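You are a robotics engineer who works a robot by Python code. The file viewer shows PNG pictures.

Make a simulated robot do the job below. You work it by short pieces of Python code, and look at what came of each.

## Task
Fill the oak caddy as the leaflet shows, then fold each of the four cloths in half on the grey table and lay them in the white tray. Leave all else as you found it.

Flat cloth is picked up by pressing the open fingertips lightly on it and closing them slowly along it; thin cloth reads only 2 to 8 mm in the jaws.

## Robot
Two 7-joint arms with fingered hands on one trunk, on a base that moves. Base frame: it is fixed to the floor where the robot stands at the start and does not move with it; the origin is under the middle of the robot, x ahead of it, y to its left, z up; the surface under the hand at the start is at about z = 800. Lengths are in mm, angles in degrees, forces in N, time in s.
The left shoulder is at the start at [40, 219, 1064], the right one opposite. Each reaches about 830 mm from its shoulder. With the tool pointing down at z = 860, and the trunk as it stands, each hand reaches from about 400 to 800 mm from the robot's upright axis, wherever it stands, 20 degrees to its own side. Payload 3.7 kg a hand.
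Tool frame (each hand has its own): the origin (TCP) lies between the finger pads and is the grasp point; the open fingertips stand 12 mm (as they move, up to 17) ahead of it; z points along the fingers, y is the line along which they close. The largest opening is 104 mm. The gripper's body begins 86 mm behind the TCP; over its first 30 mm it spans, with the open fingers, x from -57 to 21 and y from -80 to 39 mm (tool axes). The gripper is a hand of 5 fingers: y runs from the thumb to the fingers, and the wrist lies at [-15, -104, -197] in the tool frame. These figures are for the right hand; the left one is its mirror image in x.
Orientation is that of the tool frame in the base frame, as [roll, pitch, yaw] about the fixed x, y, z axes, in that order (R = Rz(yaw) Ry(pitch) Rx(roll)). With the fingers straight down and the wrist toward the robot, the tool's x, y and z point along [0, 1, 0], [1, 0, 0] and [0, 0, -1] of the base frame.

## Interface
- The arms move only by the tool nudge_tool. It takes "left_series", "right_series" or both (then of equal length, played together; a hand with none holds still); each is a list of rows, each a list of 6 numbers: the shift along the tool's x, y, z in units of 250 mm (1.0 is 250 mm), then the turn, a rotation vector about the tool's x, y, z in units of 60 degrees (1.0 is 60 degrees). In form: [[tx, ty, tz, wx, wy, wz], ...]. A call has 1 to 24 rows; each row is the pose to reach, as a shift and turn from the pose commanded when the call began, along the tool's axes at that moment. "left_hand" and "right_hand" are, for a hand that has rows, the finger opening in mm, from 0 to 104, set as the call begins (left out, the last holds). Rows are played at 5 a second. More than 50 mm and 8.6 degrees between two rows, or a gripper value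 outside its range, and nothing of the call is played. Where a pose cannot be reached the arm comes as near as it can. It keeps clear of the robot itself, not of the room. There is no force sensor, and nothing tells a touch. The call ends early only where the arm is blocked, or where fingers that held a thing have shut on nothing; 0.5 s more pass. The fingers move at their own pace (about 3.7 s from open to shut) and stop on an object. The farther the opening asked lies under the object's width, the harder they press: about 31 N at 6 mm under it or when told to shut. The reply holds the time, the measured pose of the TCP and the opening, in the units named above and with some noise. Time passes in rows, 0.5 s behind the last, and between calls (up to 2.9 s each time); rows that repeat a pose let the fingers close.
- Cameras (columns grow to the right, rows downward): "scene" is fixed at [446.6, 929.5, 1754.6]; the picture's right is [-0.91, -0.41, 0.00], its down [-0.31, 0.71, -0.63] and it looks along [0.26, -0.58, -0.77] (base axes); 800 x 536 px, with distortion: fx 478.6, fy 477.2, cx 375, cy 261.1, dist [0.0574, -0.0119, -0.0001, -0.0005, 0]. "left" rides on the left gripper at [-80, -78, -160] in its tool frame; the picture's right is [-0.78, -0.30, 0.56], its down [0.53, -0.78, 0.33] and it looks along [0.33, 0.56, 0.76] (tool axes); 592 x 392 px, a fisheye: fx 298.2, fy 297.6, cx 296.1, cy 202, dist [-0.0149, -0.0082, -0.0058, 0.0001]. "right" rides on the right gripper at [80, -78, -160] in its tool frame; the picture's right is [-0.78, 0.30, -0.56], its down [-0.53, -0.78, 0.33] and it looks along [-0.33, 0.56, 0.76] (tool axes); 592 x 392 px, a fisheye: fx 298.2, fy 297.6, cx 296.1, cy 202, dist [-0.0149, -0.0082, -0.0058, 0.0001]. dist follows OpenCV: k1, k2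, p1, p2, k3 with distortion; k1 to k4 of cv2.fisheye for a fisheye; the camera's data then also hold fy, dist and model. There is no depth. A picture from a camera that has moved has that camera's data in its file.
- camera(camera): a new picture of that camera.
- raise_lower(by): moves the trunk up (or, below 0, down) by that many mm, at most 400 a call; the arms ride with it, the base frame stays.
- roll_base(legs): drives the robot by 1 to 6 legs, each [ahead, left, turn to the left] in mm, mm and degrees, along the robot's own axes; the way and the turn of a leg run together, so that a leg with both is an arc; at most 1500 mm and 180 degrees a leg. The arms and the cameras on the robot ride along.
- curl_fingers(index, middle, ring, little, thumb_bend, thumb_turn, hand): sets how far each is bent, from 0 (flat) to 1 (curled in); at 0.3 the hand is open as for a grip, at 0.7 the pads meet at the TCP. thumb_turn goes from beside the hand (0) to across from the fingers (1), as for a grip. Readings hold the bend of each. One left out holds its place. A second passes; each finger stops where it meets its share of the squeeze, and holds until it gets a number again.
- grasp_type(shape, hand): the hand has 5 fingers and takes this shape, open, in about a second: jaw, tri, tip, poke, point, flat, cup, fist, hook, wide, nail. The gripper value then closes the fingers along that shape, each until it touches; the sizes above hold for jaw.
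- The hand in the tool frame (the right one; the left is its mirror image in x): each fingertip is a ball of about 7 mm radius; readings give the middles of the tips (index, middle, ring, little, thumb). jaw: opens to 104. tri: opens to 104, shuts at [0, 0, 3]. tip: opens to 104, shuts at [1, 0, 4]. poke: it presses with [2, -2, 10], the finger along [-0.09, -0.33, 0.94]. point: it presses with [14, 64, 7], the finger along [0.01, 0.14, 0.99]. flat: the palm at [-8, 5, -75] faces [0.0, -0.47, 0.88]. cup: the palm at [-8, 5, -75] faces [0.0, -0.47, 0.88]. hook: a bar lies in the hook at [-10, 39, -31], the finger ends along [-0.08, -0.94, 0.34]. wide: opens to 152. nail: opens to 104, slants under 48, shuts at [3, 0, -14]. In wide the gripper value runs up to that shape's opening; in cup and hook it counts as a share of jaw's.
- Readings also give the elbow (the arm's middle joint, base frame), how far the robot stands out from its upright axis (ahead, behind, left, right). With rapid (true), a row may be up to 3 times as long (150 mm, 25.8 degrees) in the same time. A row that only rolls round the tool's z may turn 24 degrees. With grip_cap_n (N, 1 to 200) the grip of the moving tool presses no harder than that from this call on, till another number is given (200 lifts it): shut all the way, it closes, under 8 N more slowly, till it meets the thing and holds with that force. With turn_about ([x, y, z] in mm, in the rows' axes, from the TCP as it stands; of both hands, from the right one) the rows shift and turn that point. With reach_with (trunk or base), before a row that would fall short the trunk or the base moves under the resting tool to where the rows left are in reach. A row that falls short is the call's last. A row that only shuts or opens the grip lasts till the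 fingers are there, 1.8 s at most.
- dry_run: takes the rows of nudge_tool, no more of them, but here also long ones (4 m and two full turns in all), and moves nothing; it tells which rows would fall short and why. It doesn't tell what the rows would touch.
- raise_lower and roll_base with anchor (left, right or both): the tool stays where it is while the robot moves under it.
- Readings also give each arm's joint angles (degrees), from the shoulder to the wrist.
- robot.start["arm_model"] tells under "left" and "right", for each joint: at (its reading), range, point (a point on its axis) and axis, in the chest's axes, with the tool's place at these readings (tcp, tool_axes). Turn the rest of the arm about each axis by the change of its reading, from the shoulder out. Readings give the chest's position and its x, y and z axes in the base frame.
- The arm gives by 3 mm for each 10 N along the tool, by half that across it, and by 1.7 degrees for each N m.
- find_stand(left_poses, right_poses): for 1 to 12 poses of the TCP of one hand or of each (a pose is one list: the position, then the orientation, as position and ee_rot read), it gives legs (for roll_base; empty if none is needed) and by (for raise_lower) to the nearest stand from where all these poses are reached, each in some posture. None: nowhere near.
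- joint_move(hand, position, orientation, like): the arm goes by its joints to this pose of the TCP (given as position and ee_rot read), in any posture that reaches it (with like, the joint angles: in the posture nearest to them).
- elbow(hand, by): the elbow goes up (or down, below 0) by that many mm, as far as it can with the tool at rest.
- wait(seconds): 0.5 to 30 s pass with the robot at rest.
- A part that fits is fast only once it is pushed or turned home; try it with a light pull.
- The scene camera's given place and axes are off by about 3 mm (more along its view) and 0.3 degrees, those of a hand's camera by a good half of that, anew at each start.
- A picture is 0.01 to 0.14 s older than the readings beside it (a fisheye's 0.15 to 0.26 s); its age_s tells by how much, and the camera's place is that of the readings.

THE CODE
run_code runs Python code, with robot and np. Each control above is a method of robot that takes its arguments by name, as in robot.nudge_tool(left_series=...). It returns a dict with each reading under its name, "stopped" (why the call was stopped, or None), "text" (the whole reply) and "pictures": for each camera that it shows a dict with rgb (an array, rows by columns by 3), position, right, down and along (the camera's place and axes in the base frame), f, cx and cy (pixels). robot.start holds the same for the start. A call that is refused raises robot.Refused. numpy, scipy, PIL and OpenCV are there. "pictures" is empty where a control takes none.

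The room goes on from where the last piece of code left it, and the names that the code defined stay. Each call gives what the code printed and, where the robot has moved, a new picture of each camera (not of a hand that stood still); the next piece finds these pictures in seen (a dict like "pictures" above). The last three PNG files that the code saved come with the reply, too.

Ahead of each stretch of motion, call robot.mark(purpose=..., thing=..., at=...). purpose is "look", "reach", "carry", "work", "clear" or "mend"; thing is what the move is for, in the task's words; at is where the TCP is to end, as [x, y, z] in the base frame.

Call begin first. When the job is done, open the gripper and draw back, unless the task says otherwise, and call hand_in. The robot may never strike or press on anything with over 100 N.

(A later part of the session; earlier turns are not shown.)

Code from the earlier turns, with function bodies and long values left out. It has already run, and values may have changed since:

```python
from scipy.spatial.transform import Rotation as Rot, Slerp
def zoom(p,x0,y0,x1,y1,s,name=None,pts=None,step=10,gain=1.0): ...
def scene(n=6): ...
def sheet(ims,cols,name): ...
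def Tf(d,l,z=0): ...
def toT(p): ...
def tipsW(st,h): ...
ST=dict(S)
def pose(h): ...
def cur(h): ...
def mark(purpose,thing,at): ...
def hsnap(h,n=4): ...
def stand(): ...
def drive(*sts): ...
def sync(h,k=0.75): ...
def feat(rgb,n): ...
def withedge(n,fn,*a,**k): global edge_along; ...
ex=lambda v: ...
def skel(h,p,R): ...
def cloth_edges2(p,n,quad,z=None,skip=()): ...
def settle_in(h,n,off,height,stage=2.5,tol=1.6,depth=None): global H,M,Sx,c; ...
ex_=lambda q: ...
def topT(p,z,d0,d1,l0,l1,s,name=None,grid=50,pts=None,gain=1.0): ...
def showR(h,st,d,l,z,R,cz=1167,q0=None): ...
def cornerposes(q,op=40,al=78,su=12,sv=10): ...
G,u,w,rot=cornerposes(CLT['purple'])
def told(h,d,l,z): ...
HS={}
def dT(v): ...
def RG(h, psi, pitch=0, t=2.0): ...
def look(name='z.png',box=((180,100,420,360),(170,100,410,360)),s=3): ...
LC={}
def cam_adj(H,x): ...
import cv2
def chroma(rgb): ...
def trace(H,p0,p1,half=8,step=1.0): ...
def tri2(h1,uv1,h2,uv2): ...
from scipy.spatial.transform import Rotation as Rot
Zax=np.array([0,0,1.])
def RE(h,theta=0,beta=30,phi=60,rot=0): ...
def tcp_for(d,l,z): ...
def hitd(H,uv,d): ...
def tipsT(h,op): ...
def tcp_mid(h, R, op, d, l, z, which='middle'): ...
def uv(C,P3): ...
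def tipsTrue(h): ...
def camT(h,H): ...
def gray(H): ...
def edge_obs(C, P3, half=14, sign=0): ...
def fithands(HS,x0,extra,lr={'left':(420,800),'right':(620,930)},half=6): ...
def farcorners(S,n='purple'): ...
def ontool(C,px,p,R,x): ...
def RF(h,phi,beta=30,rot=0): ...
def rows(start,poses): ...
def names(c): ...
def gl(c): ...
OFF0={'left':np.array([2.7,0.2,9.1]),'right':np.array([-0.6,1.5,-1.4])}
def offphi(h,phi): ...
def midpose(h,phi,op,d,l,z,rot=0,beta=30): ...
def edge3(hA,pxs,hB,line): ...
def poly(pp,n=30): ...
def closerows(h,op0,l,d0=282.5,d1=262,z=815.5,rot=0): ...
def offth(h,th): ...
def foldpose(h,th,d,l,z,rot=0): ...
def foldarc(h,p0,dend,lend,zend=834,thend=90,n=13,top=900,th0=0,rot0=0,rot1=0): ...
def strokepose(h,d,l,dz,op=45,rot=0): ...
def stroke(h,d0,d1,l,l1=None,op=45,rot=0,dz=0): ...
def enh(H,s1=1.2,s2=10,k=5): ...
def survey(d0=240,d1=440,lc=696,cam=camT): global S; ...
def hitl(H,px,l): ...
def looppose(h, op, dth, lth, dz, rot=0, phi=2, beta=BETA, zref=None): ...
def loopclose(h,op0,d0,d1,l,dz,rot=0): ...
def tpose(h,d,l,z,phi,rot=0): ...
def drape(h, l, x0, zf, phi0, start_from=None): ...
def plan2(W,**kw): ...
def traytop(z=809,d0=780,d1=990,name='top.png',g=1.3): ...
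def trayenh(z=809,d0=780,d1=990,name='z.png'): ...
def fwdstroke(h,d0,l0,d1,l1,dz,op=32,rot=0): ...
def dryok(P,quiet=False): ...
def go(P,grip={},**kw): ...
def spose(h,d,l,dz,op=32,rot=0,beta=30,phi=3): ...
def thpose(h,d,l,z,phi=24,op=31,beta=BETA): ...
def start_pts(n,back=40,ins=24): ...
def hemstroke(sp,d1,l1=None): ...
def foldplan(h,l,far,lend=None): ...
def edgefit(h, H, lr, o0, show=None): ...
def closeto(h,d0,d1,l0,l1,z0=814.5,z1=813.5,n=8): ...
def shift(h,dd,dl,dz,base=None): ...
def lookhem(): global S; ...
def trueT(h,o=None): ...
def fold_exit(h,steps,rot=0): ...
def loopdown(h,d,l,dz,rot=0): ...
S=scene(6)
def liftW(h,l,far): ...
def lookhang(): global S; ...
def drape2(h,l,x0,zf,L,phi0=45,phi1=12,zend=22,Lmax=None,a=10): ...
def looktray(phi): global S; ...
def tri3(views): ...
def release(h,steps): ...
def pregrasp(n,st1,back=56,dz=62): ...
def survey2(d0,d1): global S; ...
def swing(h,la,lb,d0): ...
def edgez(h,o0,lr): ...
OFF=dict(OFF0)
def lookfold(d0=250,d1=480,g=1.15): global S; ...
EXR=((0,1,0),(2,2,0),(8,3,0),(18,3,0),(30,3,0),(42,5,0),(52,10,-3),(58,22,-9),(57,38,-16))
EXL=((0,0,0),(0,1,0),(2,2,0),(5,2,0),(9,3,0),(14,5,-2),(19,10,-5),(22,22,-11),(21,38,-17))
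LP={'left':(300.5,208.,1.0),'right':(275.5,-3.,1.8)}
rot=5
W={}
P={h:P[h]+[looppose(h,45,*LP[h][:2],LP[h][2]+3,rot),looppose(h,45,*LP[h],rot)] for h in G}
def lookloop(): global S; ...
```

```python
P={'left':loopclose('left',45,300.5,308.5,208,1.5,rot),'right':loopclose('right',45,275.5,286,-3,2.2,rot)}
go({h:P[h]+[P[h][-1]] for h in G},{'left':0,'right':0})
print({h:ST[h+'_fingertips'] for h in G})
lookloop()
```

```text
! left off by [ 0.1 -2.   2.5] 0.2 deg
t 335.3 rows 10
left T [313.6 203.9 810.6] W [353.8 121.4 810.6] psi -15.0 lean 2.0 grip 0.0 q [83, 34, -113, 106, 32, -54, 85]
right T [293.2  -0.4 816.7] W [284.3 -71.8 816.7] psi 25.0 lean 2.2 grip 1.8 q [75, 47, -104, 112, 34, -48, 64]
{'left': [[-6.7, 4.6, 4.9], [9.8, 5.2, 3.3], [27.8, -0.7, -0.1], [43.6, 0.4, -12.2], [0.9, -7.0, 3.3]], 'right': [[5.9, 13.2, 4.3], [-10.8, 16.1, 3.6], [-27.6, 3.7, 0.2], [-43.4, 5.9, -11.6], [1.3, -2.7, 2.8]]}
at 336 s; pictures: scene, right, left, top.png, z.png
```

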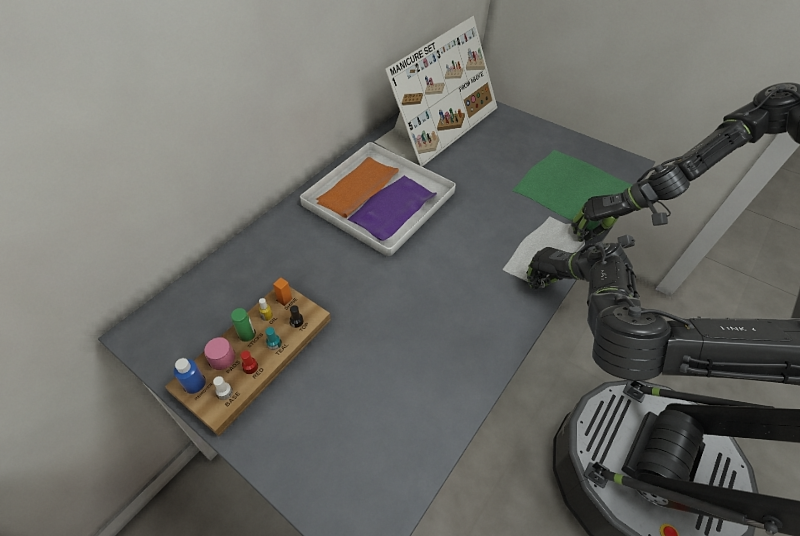

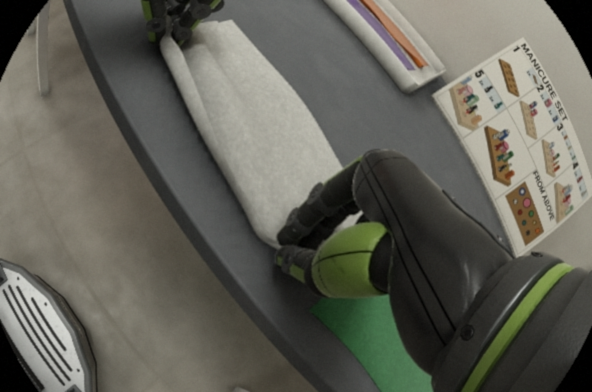

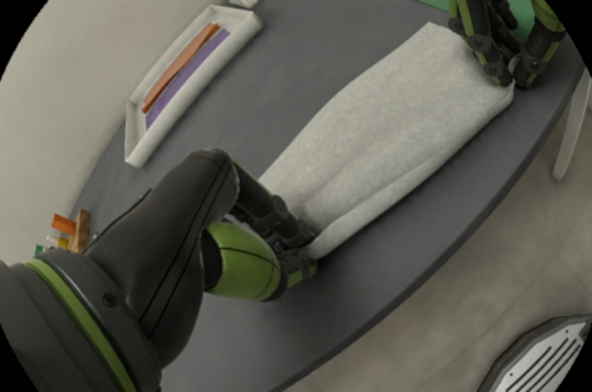

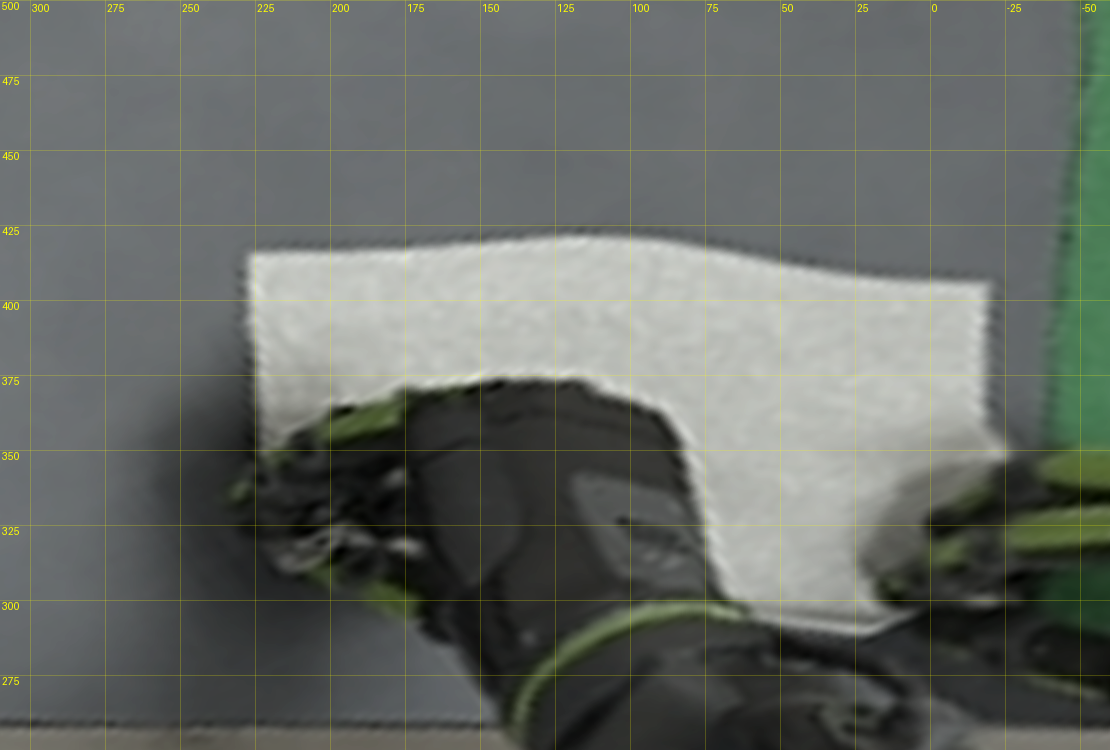

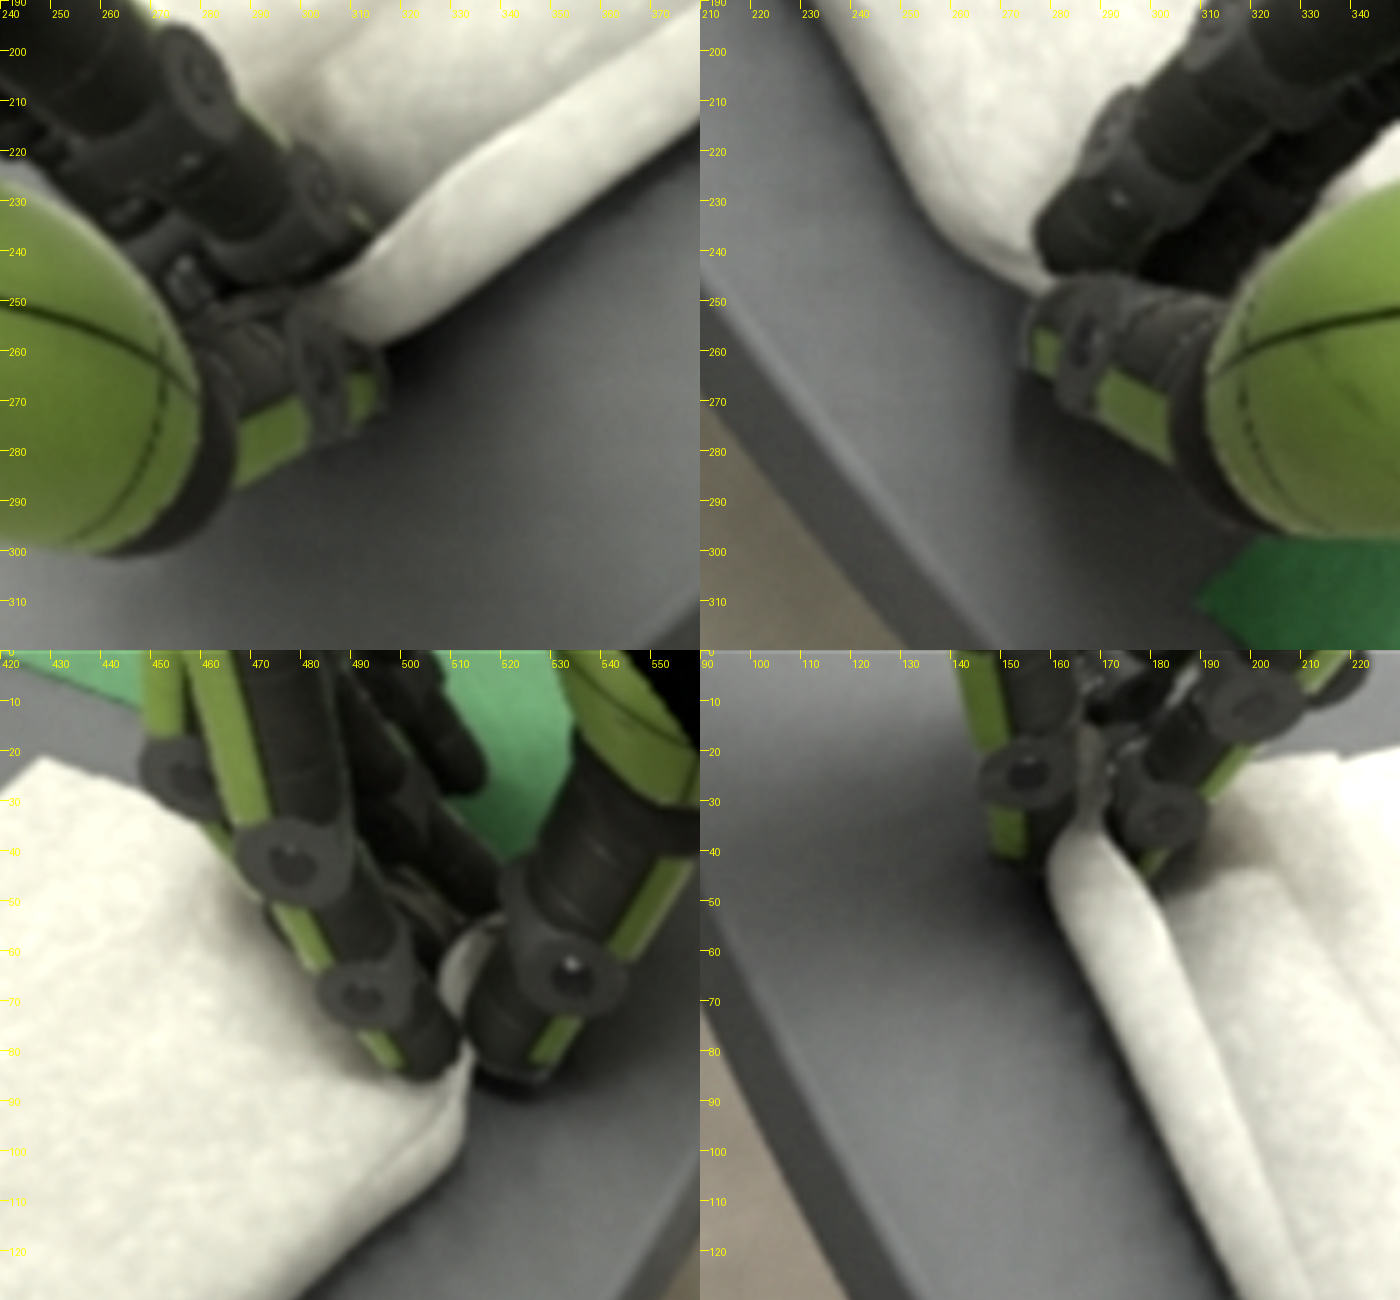

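```python
for h in G: sync(h,0.5)
P={h:[shift(h,d,0,z) for d,z in ((0,4),(2,13),(5,25),(8,35))] for h in G}
mark('carry','white cloth',P['right'][-1][0])
go(P)
print({h:ST[h+'_fingertips'] for h in G})
lookloop()
```

```text
t 336.8 rows 4
left T [319.9 204.4 842.3] W [360.1 120.3 842.3] psi -15.0 lean 1.6 grip 0.0 q [88, 34, -113, 108, 38, -54, 82]
right T [300.7  -0.3 849.2] W [291.6 -73.6 849.2] psi 25.0 lean 2.0 grip 0.3 q [80, 47, -103, 113, 40, -50, 61]
{'left': [[-7.2, 6.3, 4.7], [9.8, 5.2, 3.3], [27.8, -0.7, -0.1], [43.6, 0.4, -12.2], [1.4, -6.2, 2.1]], 'right': [[7.0, 14.3, 6.2], [-10.5, 13.6, 3.7], [-28.0, 6.0, 0.4], [-43.7, 7.7, -11.8], [2.3, 9.8, -2.0]]}
at 337 s; pictures: scene, right, left, top.png, z.png
```

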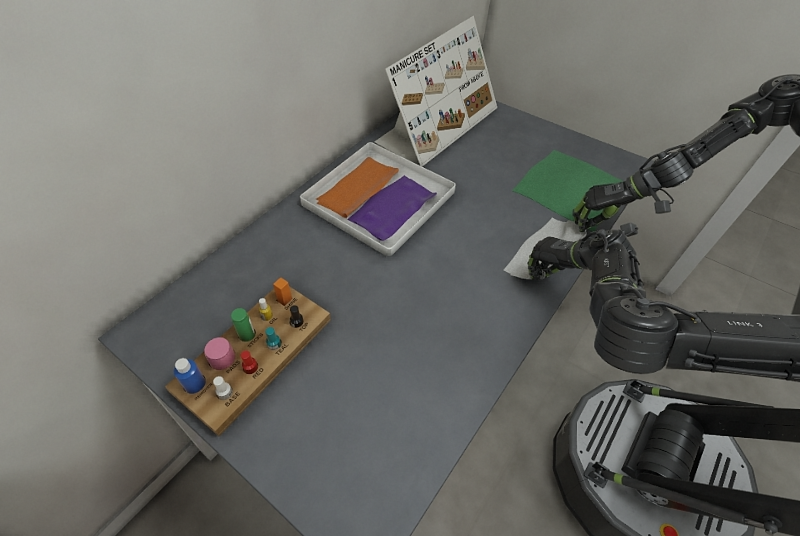

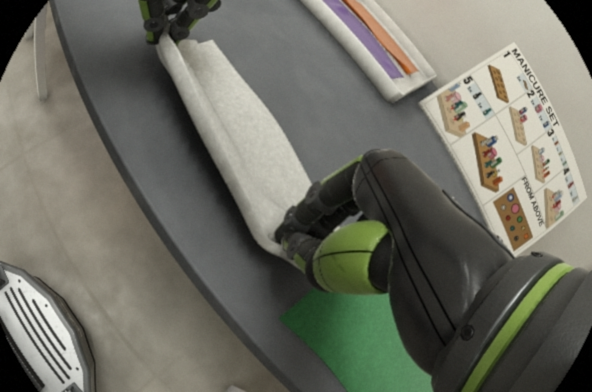

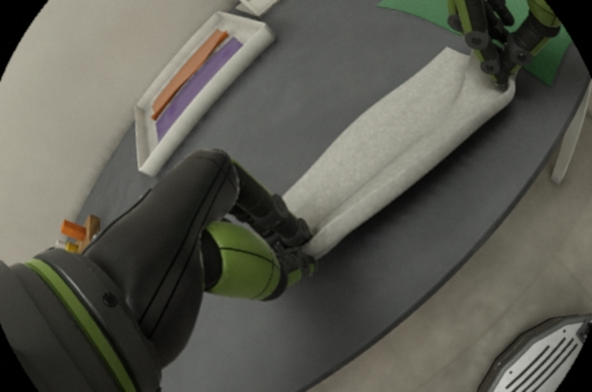

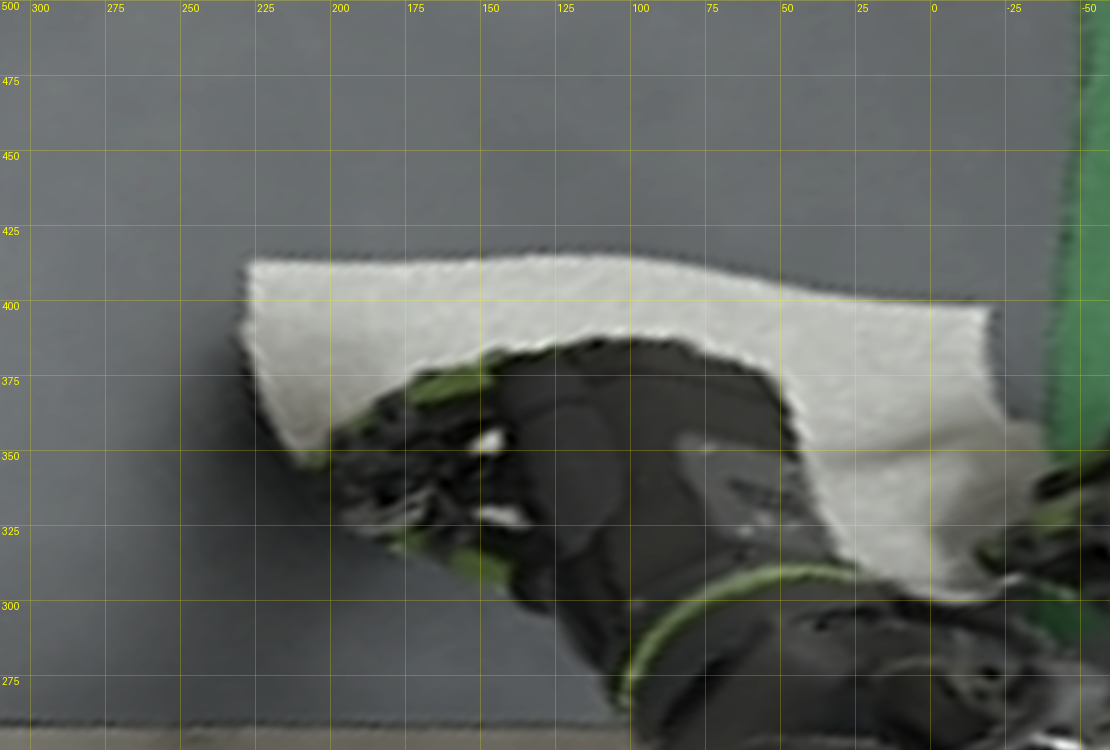

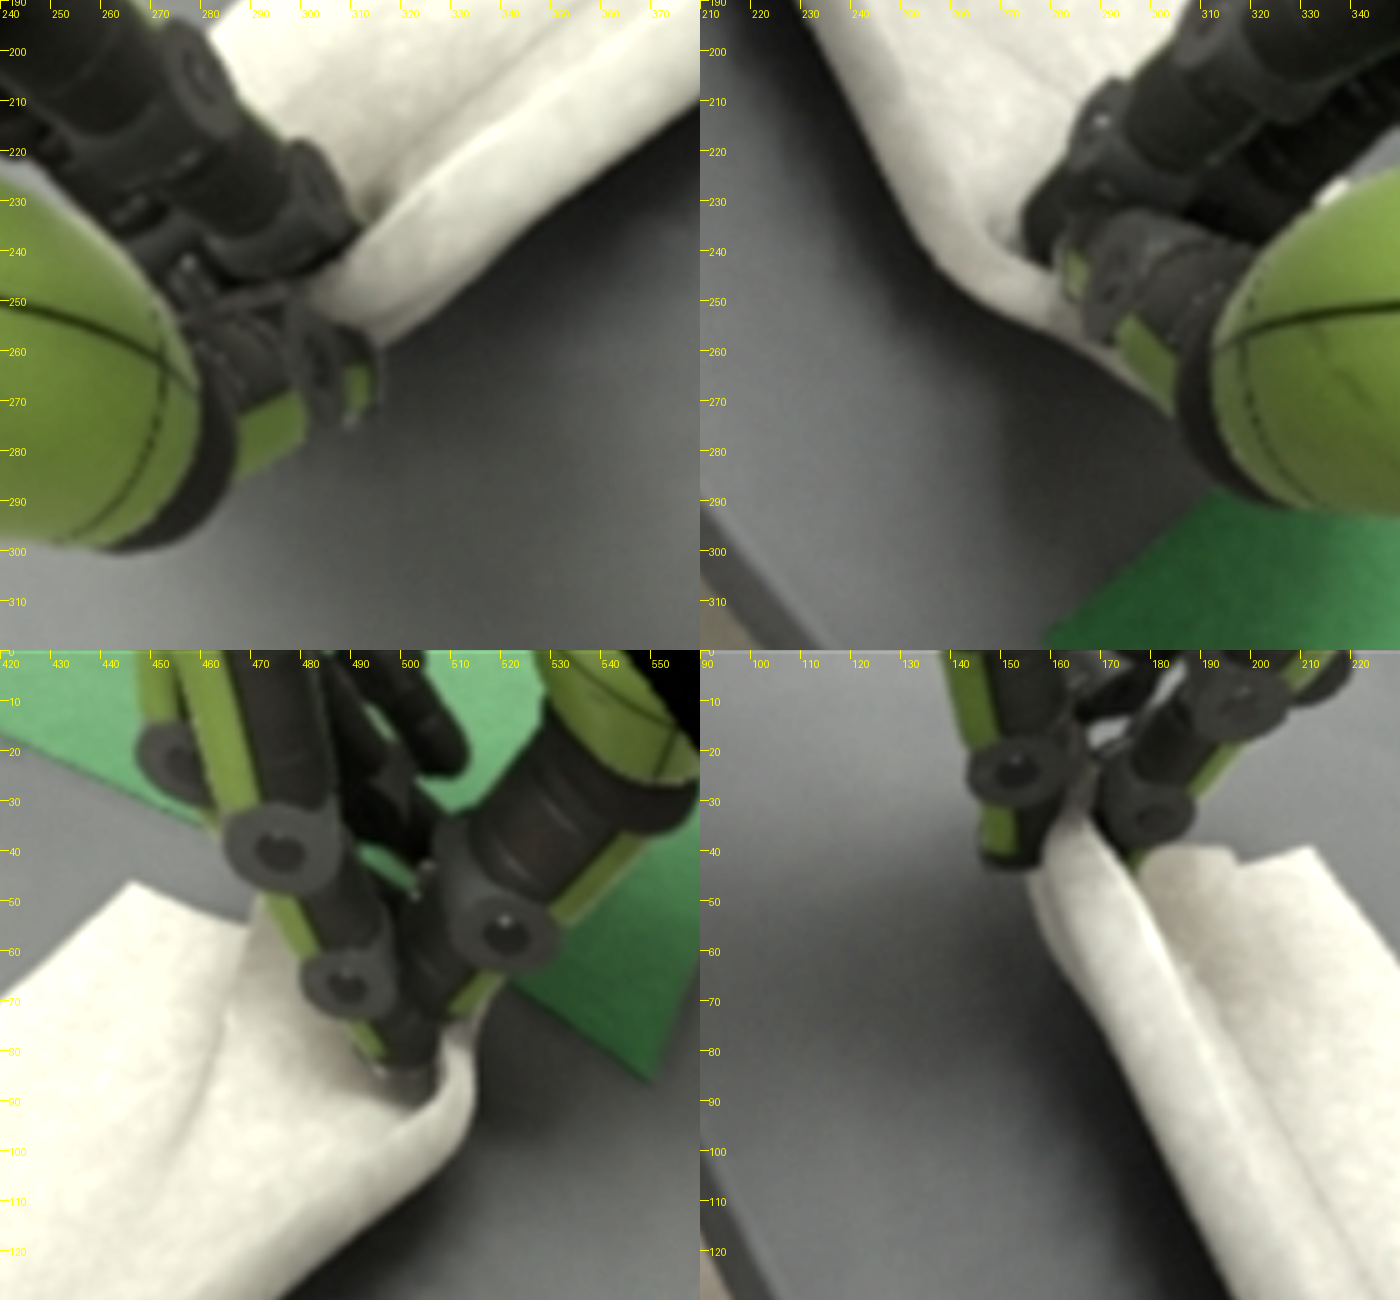

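```python
for h in G: hsnap(h,1); HS[h]=hsnap(h,12); LC[h]=camT(h,HS[h])
S=scene(12)
def stretch(H,lo,hi):
    K=dict(H); g=cv2.GaussianBlur(H['rgb'].astype(np.float32).mean(2),(0,0),0.5); K['rgb']=np.repeat(np.clip((g-lo)/(hi-lo)*255,0,255)[...,None],3,2).astype(np.uint8); return K
sheet([zoom(stretch(HS['left'],90,200),340,30,530,200,4),zoom(enh(HS['left'],0.8,4,14),340,30,530,200,4),zoom(stretch(HS['right'],90,200),140,20,330,280,2.7),zoom(enh(HS['right'],0.8,4,14),140,20,330,280,2.7)],2,'z.png')
sheet([zoom(stretch(S,110,200),495,205,605,295,7),zoom(enh(S,0.7,3,14),495,205,605,295,7)],2,'top.png')
```

```text
at 337 s; pictures: z.png, top.png
```

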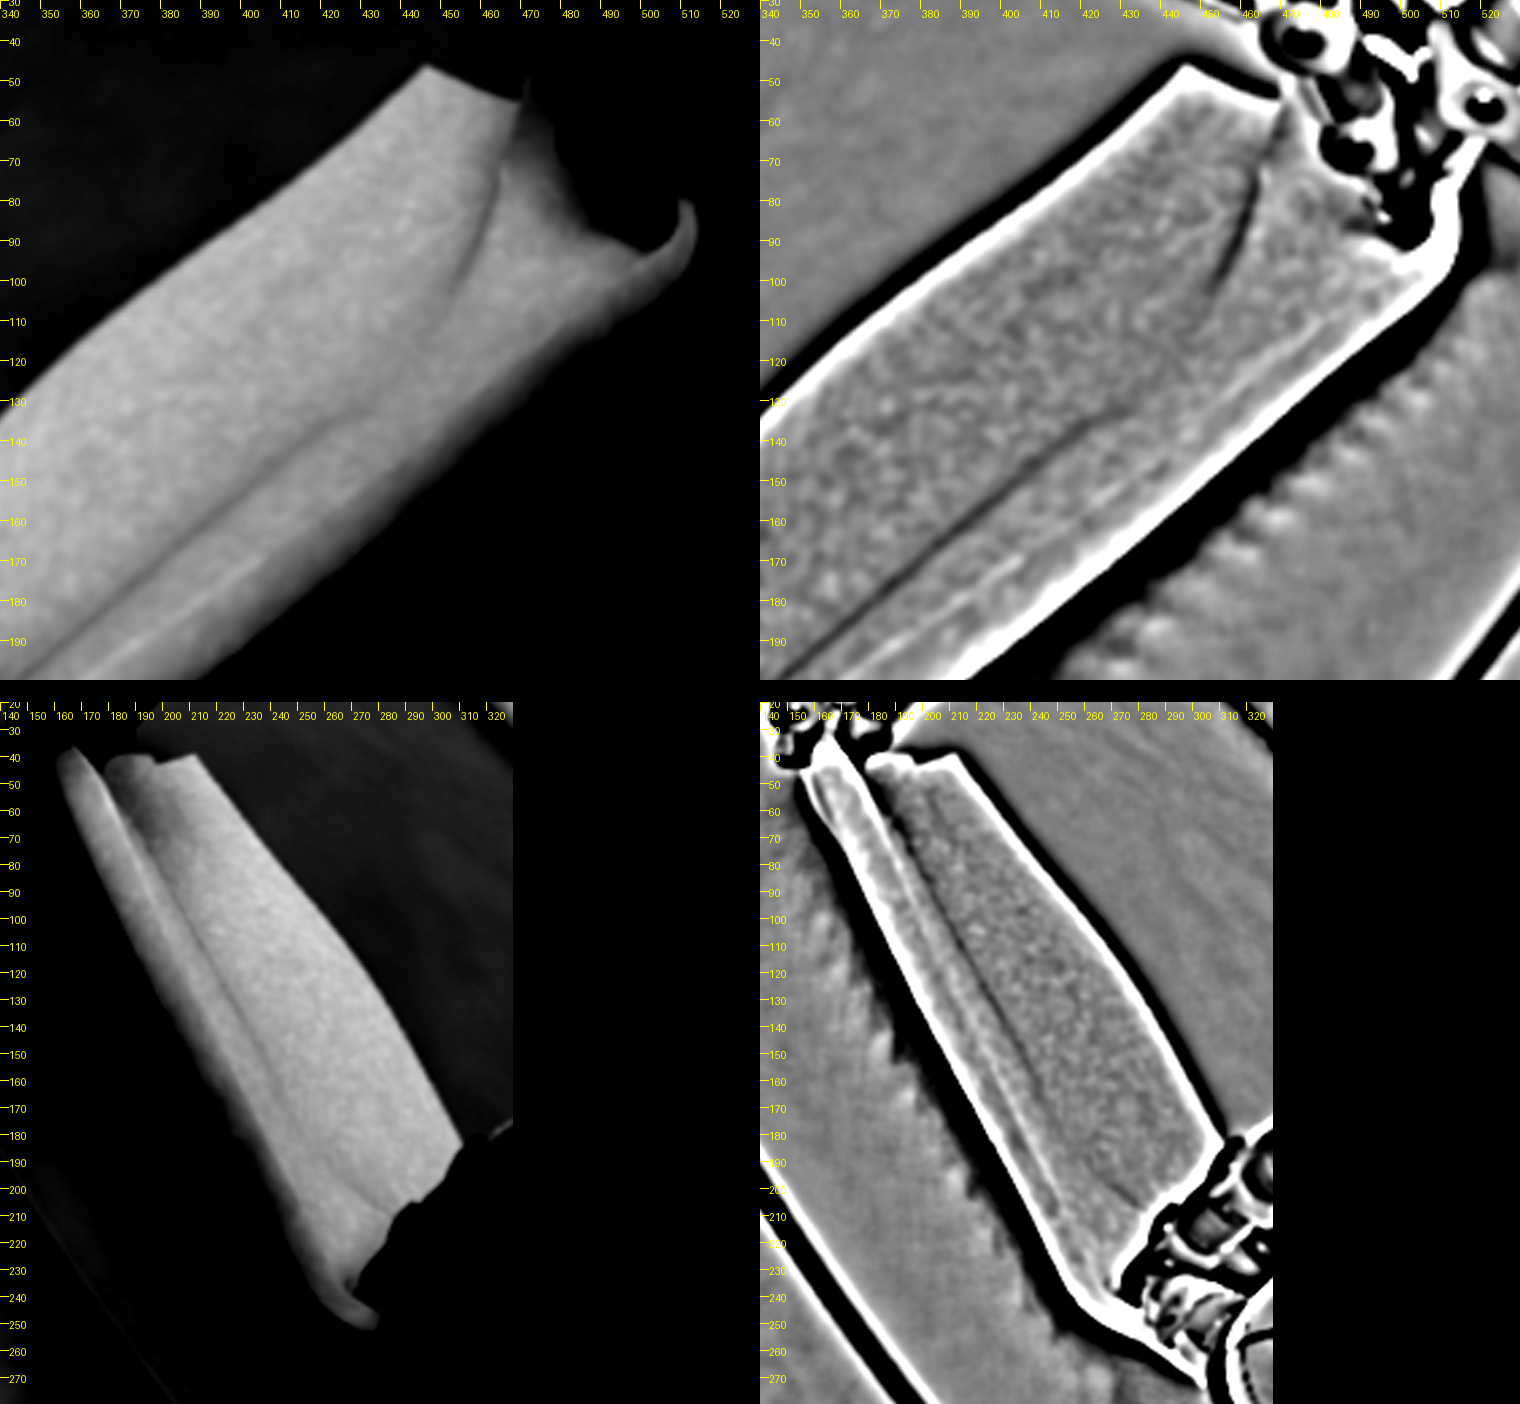

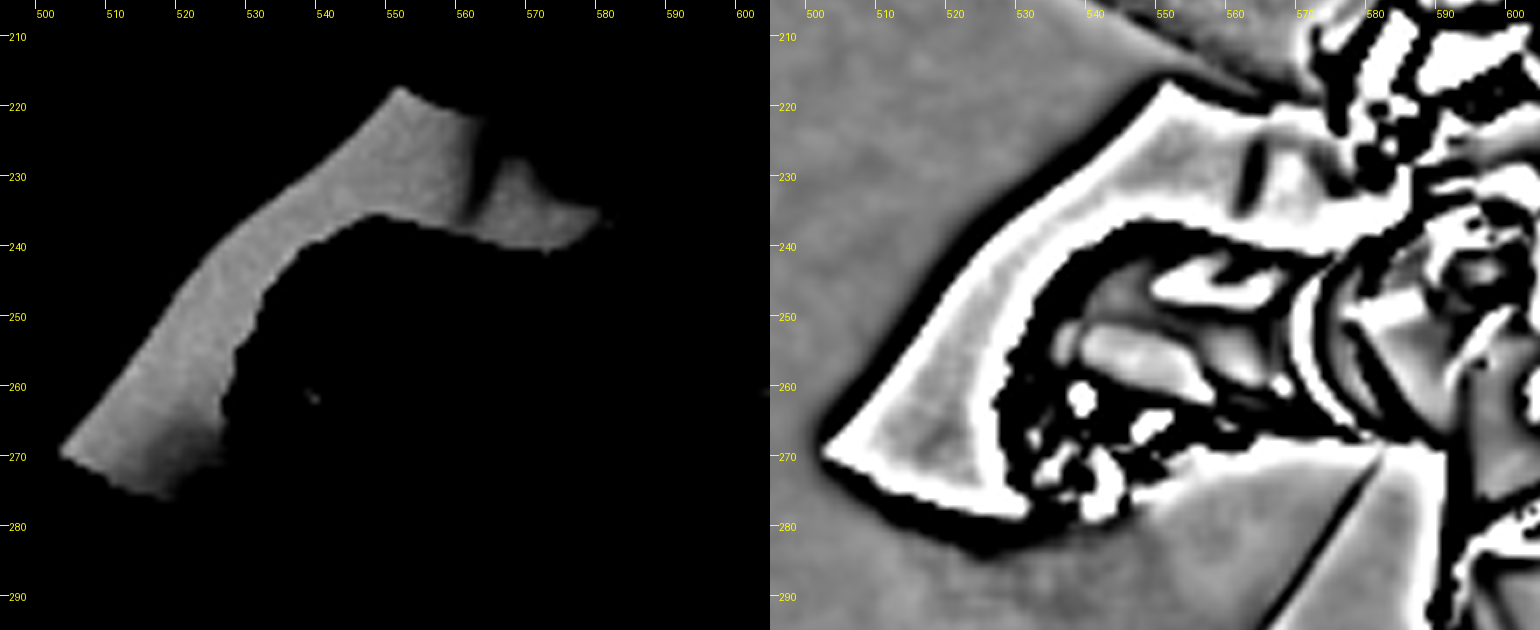

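```python
W={'left':[tpose('left',352,206,905,6,3),tpose('left',374,206.5,960,11,1),tpose('left',380,207,1000,14)],
   'right':[tpose('right',334,3,905,6,3),tpose('right',362,4,960,11,1),tpose('right',372,4,1000,14)]}
P=plan2(W,v=34)
mark('carry','white cloth',P['right'][-1][0])
go(P)
lookhang()
```

```text
t 338.8 rows 7
left T [377.  206.8 990.9] W [416.  108.7 990.9] psi -20.0 lean 13.9 grip 0.0 q [101, 40, -107, 109, 47, -50, 70]
right T [372.5   2.  999.8] W [361.8 -88.8 999.8] psi 20.2 lean 13.9 grip 0.6 q [93, 47, -95, 112, 49, -54, 59]
{'left': [[-7.2, 6.3, 4.7], [9.8, 5.2, 3.3], [27.8, -0.7, -0.1], [43.6, 0.4, -12.2], [1.4, -6.2, 2.1]], 'right': [[8.2, 13.2, 5.3], [-10.6, 13.8, 3.3], [-28.0, 6.0, 0.4], [-43.7, 7.7, -11.8], [2.2, 11.2, -1.4]]}
at 340 s; pictures: scene, right, left, z.png, top.png
```

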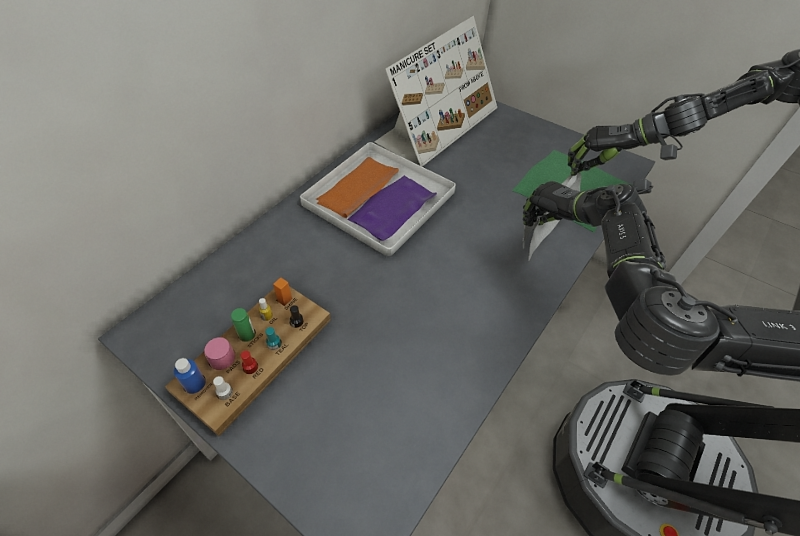

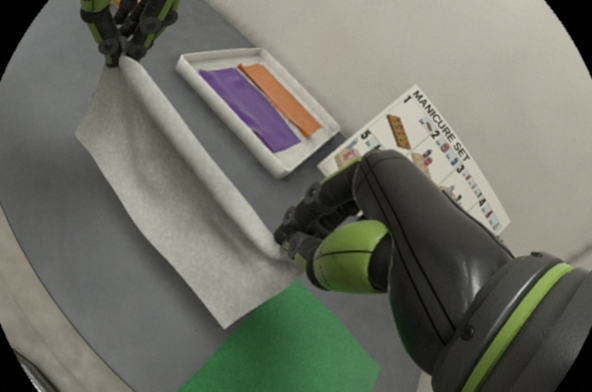

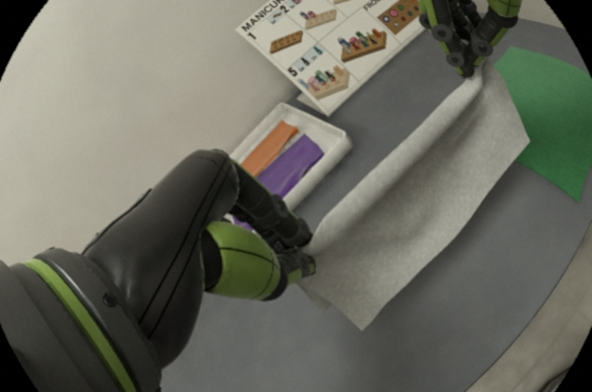

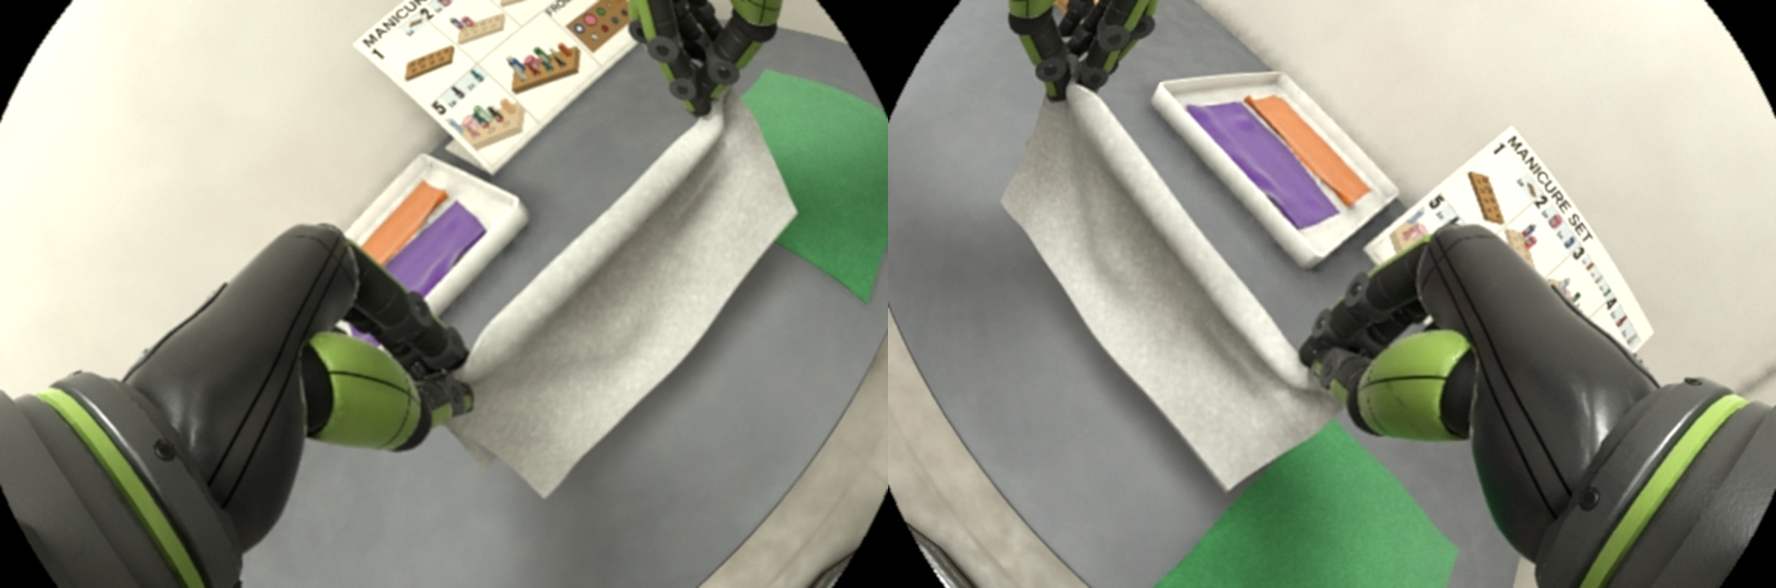

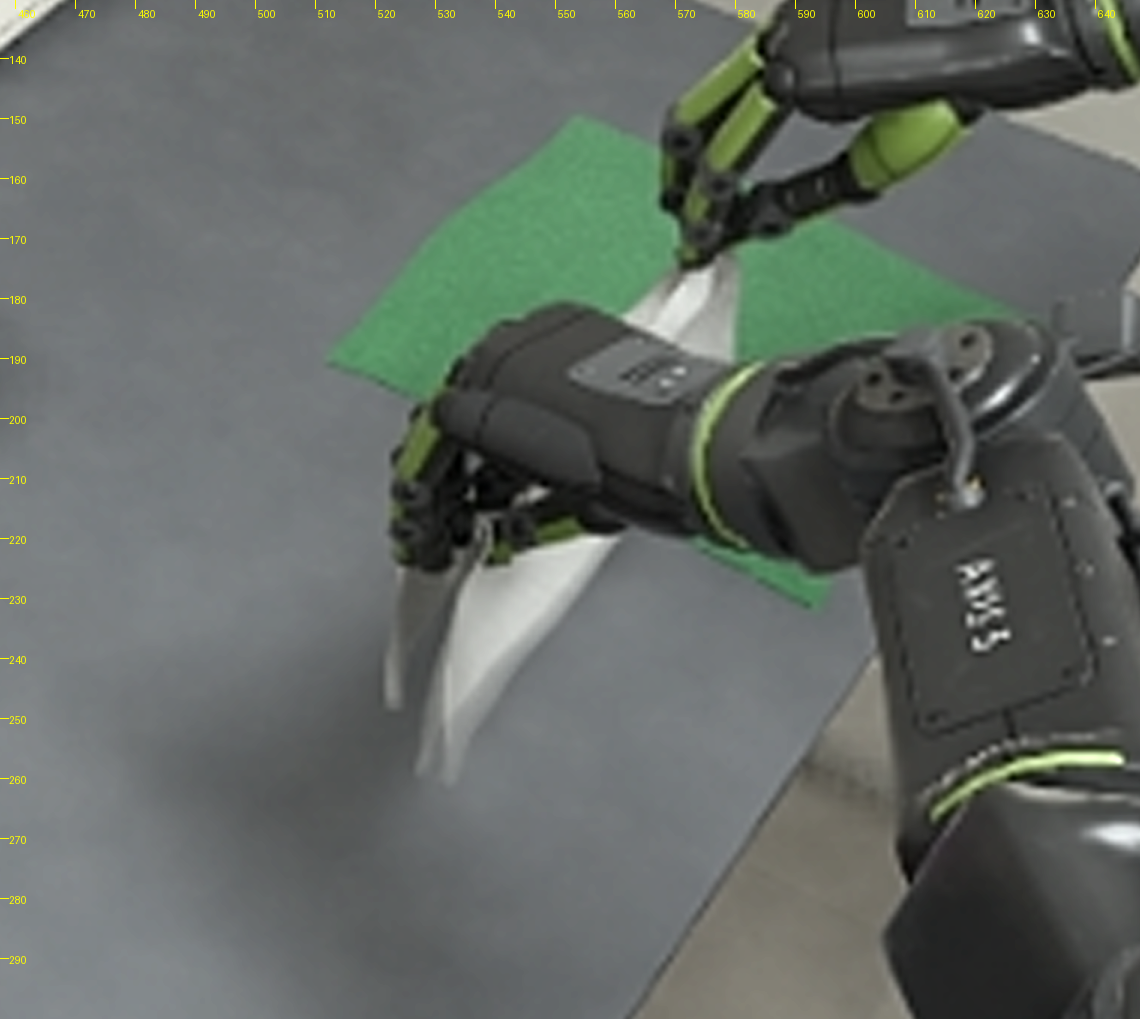

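```python
lookhang()
sheet([zoom(HS['left'],280,250,400,350,6,gain=1.7),zoom(HS['right'],50,60,170,160,6,gain=1.7),zoom(HS['left'],440,50,560,160,6,gain=1.7),zoom(HS['right'],200,240,320,340,6,gain=1.7)],2,'z.png')
```

```text
{'left': [[-7.2, 6.3, 4.7], [9.8, 5.2, 3.3], [27.8, -0.7, -0.1], [43.6, 0.4, -12.2], [1.4, -6.2, 2.1]], 'right': [[8.2, 13.2, 5.3], [-10.6, 13.8, 3.3], [-28.0, 6.0, 0.4], [-43.7, 7.7, -11.8], [2.2, 11.2, -1.4]]}
at 340 s; pictures: top.png, z.png
```

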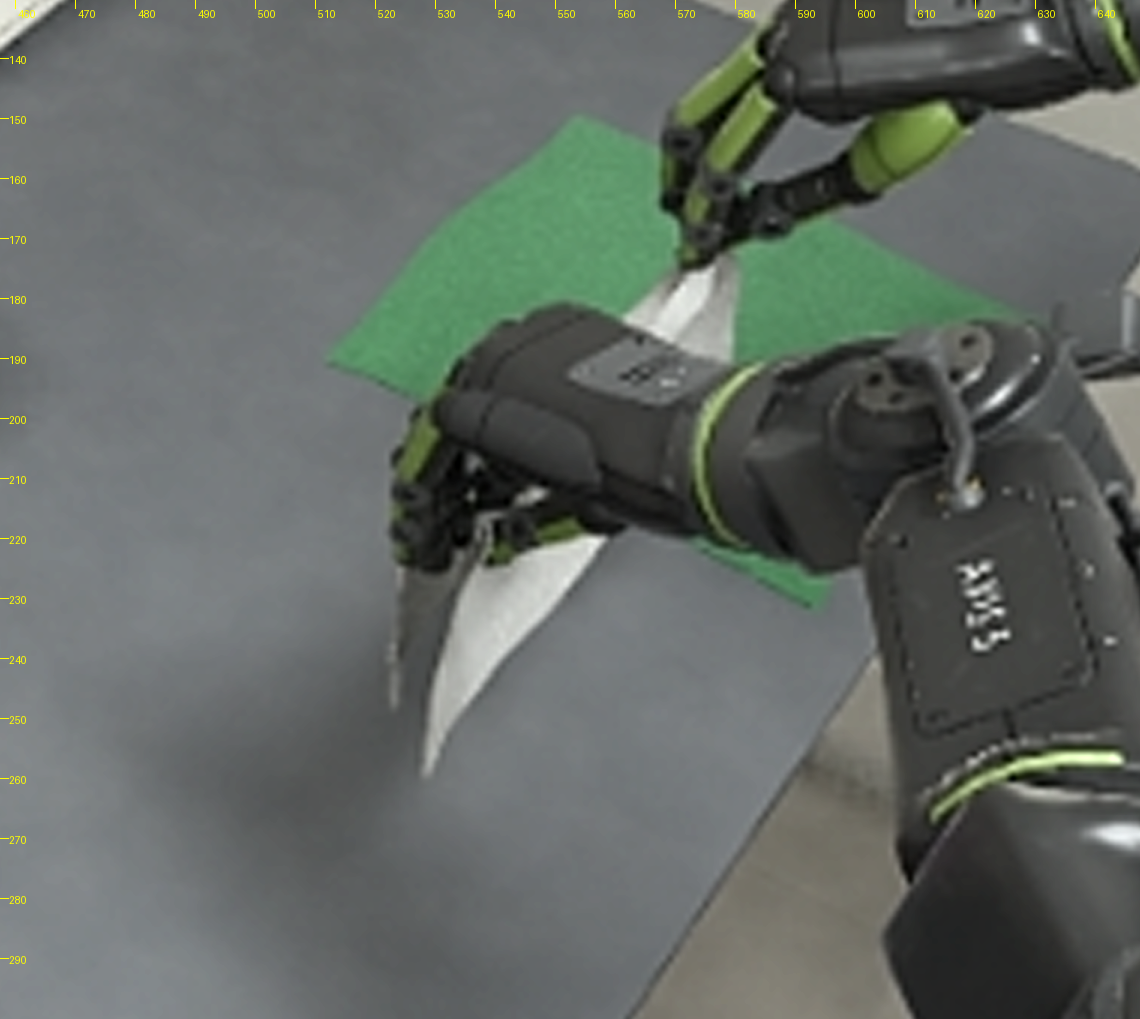

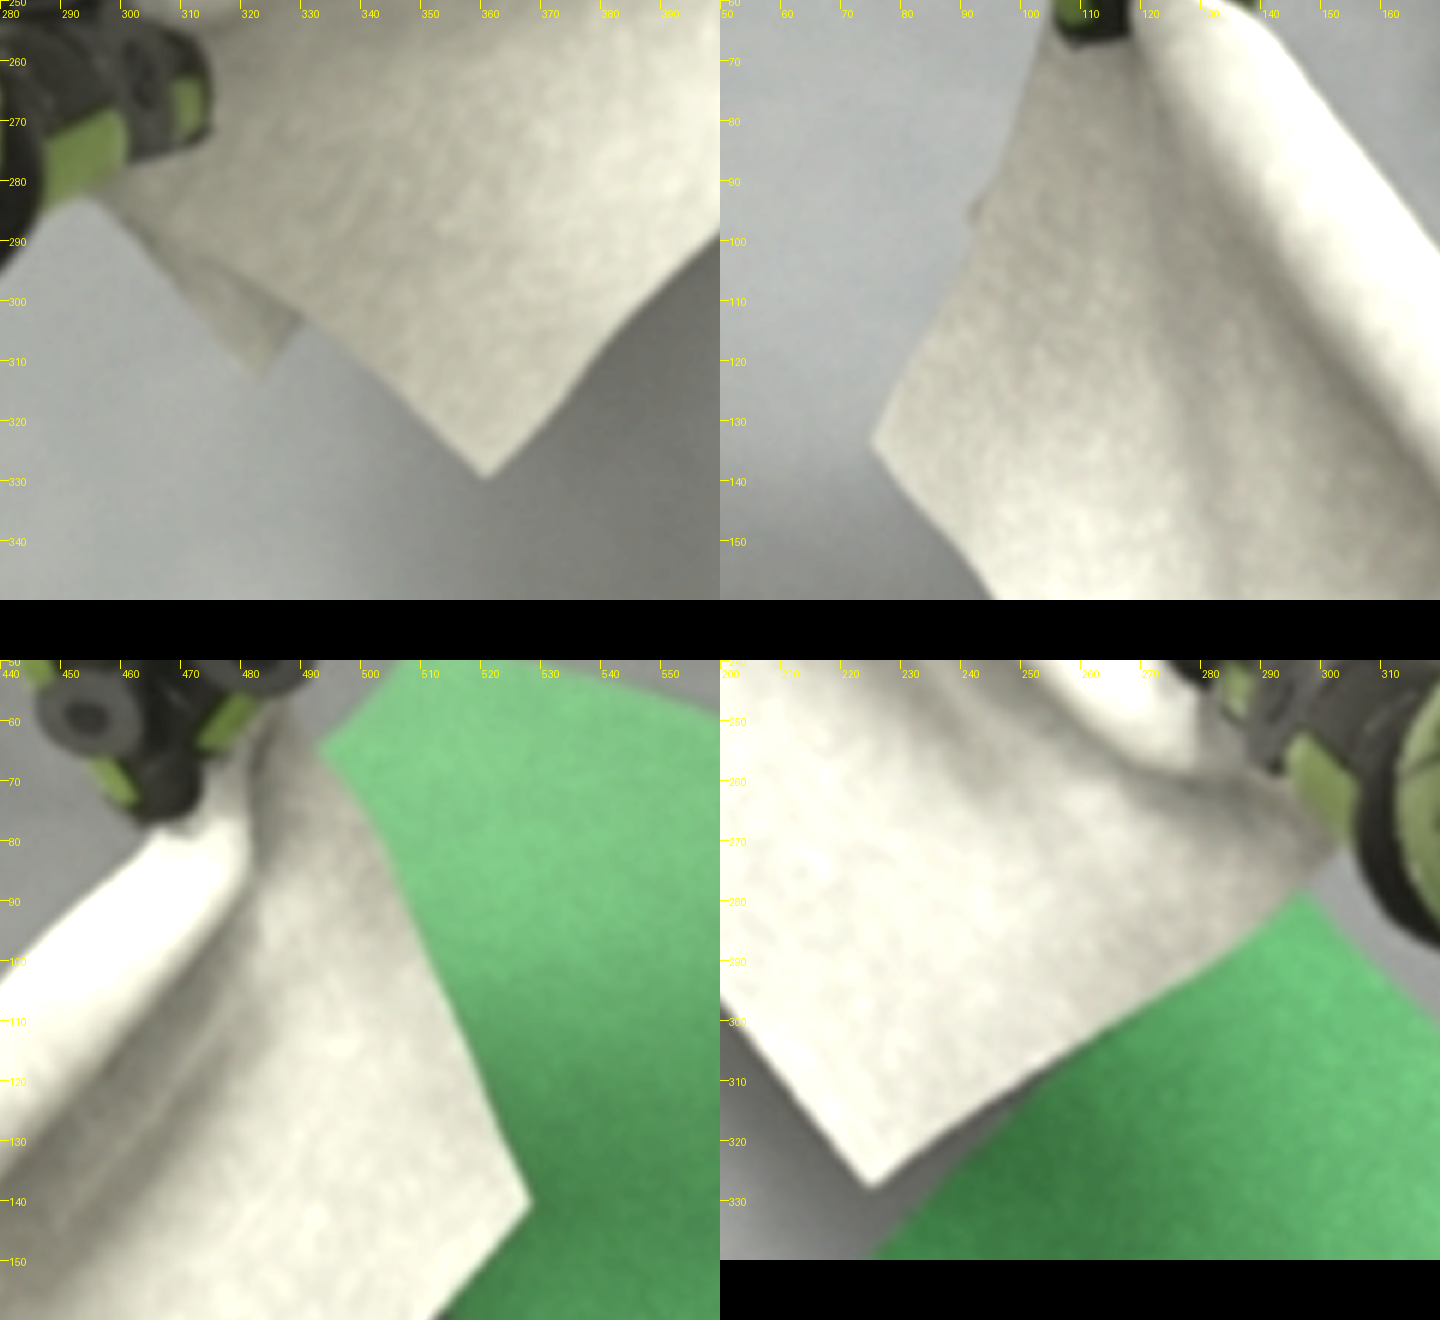

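```python
print('BL',tri3([(LC['left'],(361,330)),(LC['right'],(75,133.5)),(S,(528.7,260))]))
print('TL',tri3([(LC['left'],(323.5,314)),(LC['right'],(90.5,95.5)),(S,(523,248.5))]))
print('BR',tri2('left',(529,140.5),'right',(225,328.5)))
print({h:trueT(h,OFF[h]) for h in G})
```

```text
BL (array([364.9, 231.2, 887. ]), [2.6, 1.9, 2.7])
TL (array([383.4, 240.9, 924.3]), [1.5, 1.1, 2.4])
BR (array([357. , -18.9, 886.2]), np.float64(0.4))
{'left': array([ 380.,  207., 1000.]), 'right': array([ 372.,    4., 1000.])}
at 340 s; pictures: none, as the robot has not moved
```

```python
mark('carry','white cloth',Tf(672,108,1000))
drive((120,230,0))
for h in G: print(h,trueT(h,OFF[h]))
LT2={'left':312.5,'right':109.5}
x0=816; zf=812
A=plan2({h:[tpose(h,x0+7-(0 if h=='left' else 6),LT2[h],zf+140,30)] for h in G},v=36)
mark('carry','white cloth',A['right'][-1][0])
go(A)
looktray(30)
looktray(30)
```

```text
t 343.2 stopped None stand [118.9 224.3   0.4] chest [176.8, 190.3, 1173.2]
left T [678.7 315.3 991.2] W [735.1 140.4 991.2] psi -19.9 lean 13.9 grip 0.0 q [101, 40, -107, 109, 47, -50, 70]
right T [675.4 110.6 998.9] W [682.  -57.3 998.9] psi 20.0 lean 14.1 grip 0.6 q [93, 47, -95, 112, 48, -54, 60]
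left [682.2 315.6 998.6]
right [675.2 112.3 998.6]
t 345.7 rows 6
left T [818.6 311.8 943.4] W [869.9 103.  943.4] psi -20.0 lean 30.0 grip 0.0 q [83, 30, -100, 79, 18, -29, 78]
right T [816.4 107.7 951.8] W [818.  -94.4 951.8] psi 20.0 lean 29.9 grip 0.6 q [78, 37, -90, 82, 25, -29, 64]
at 346 s; pictures: scene, right, left, z.png, top.png
```

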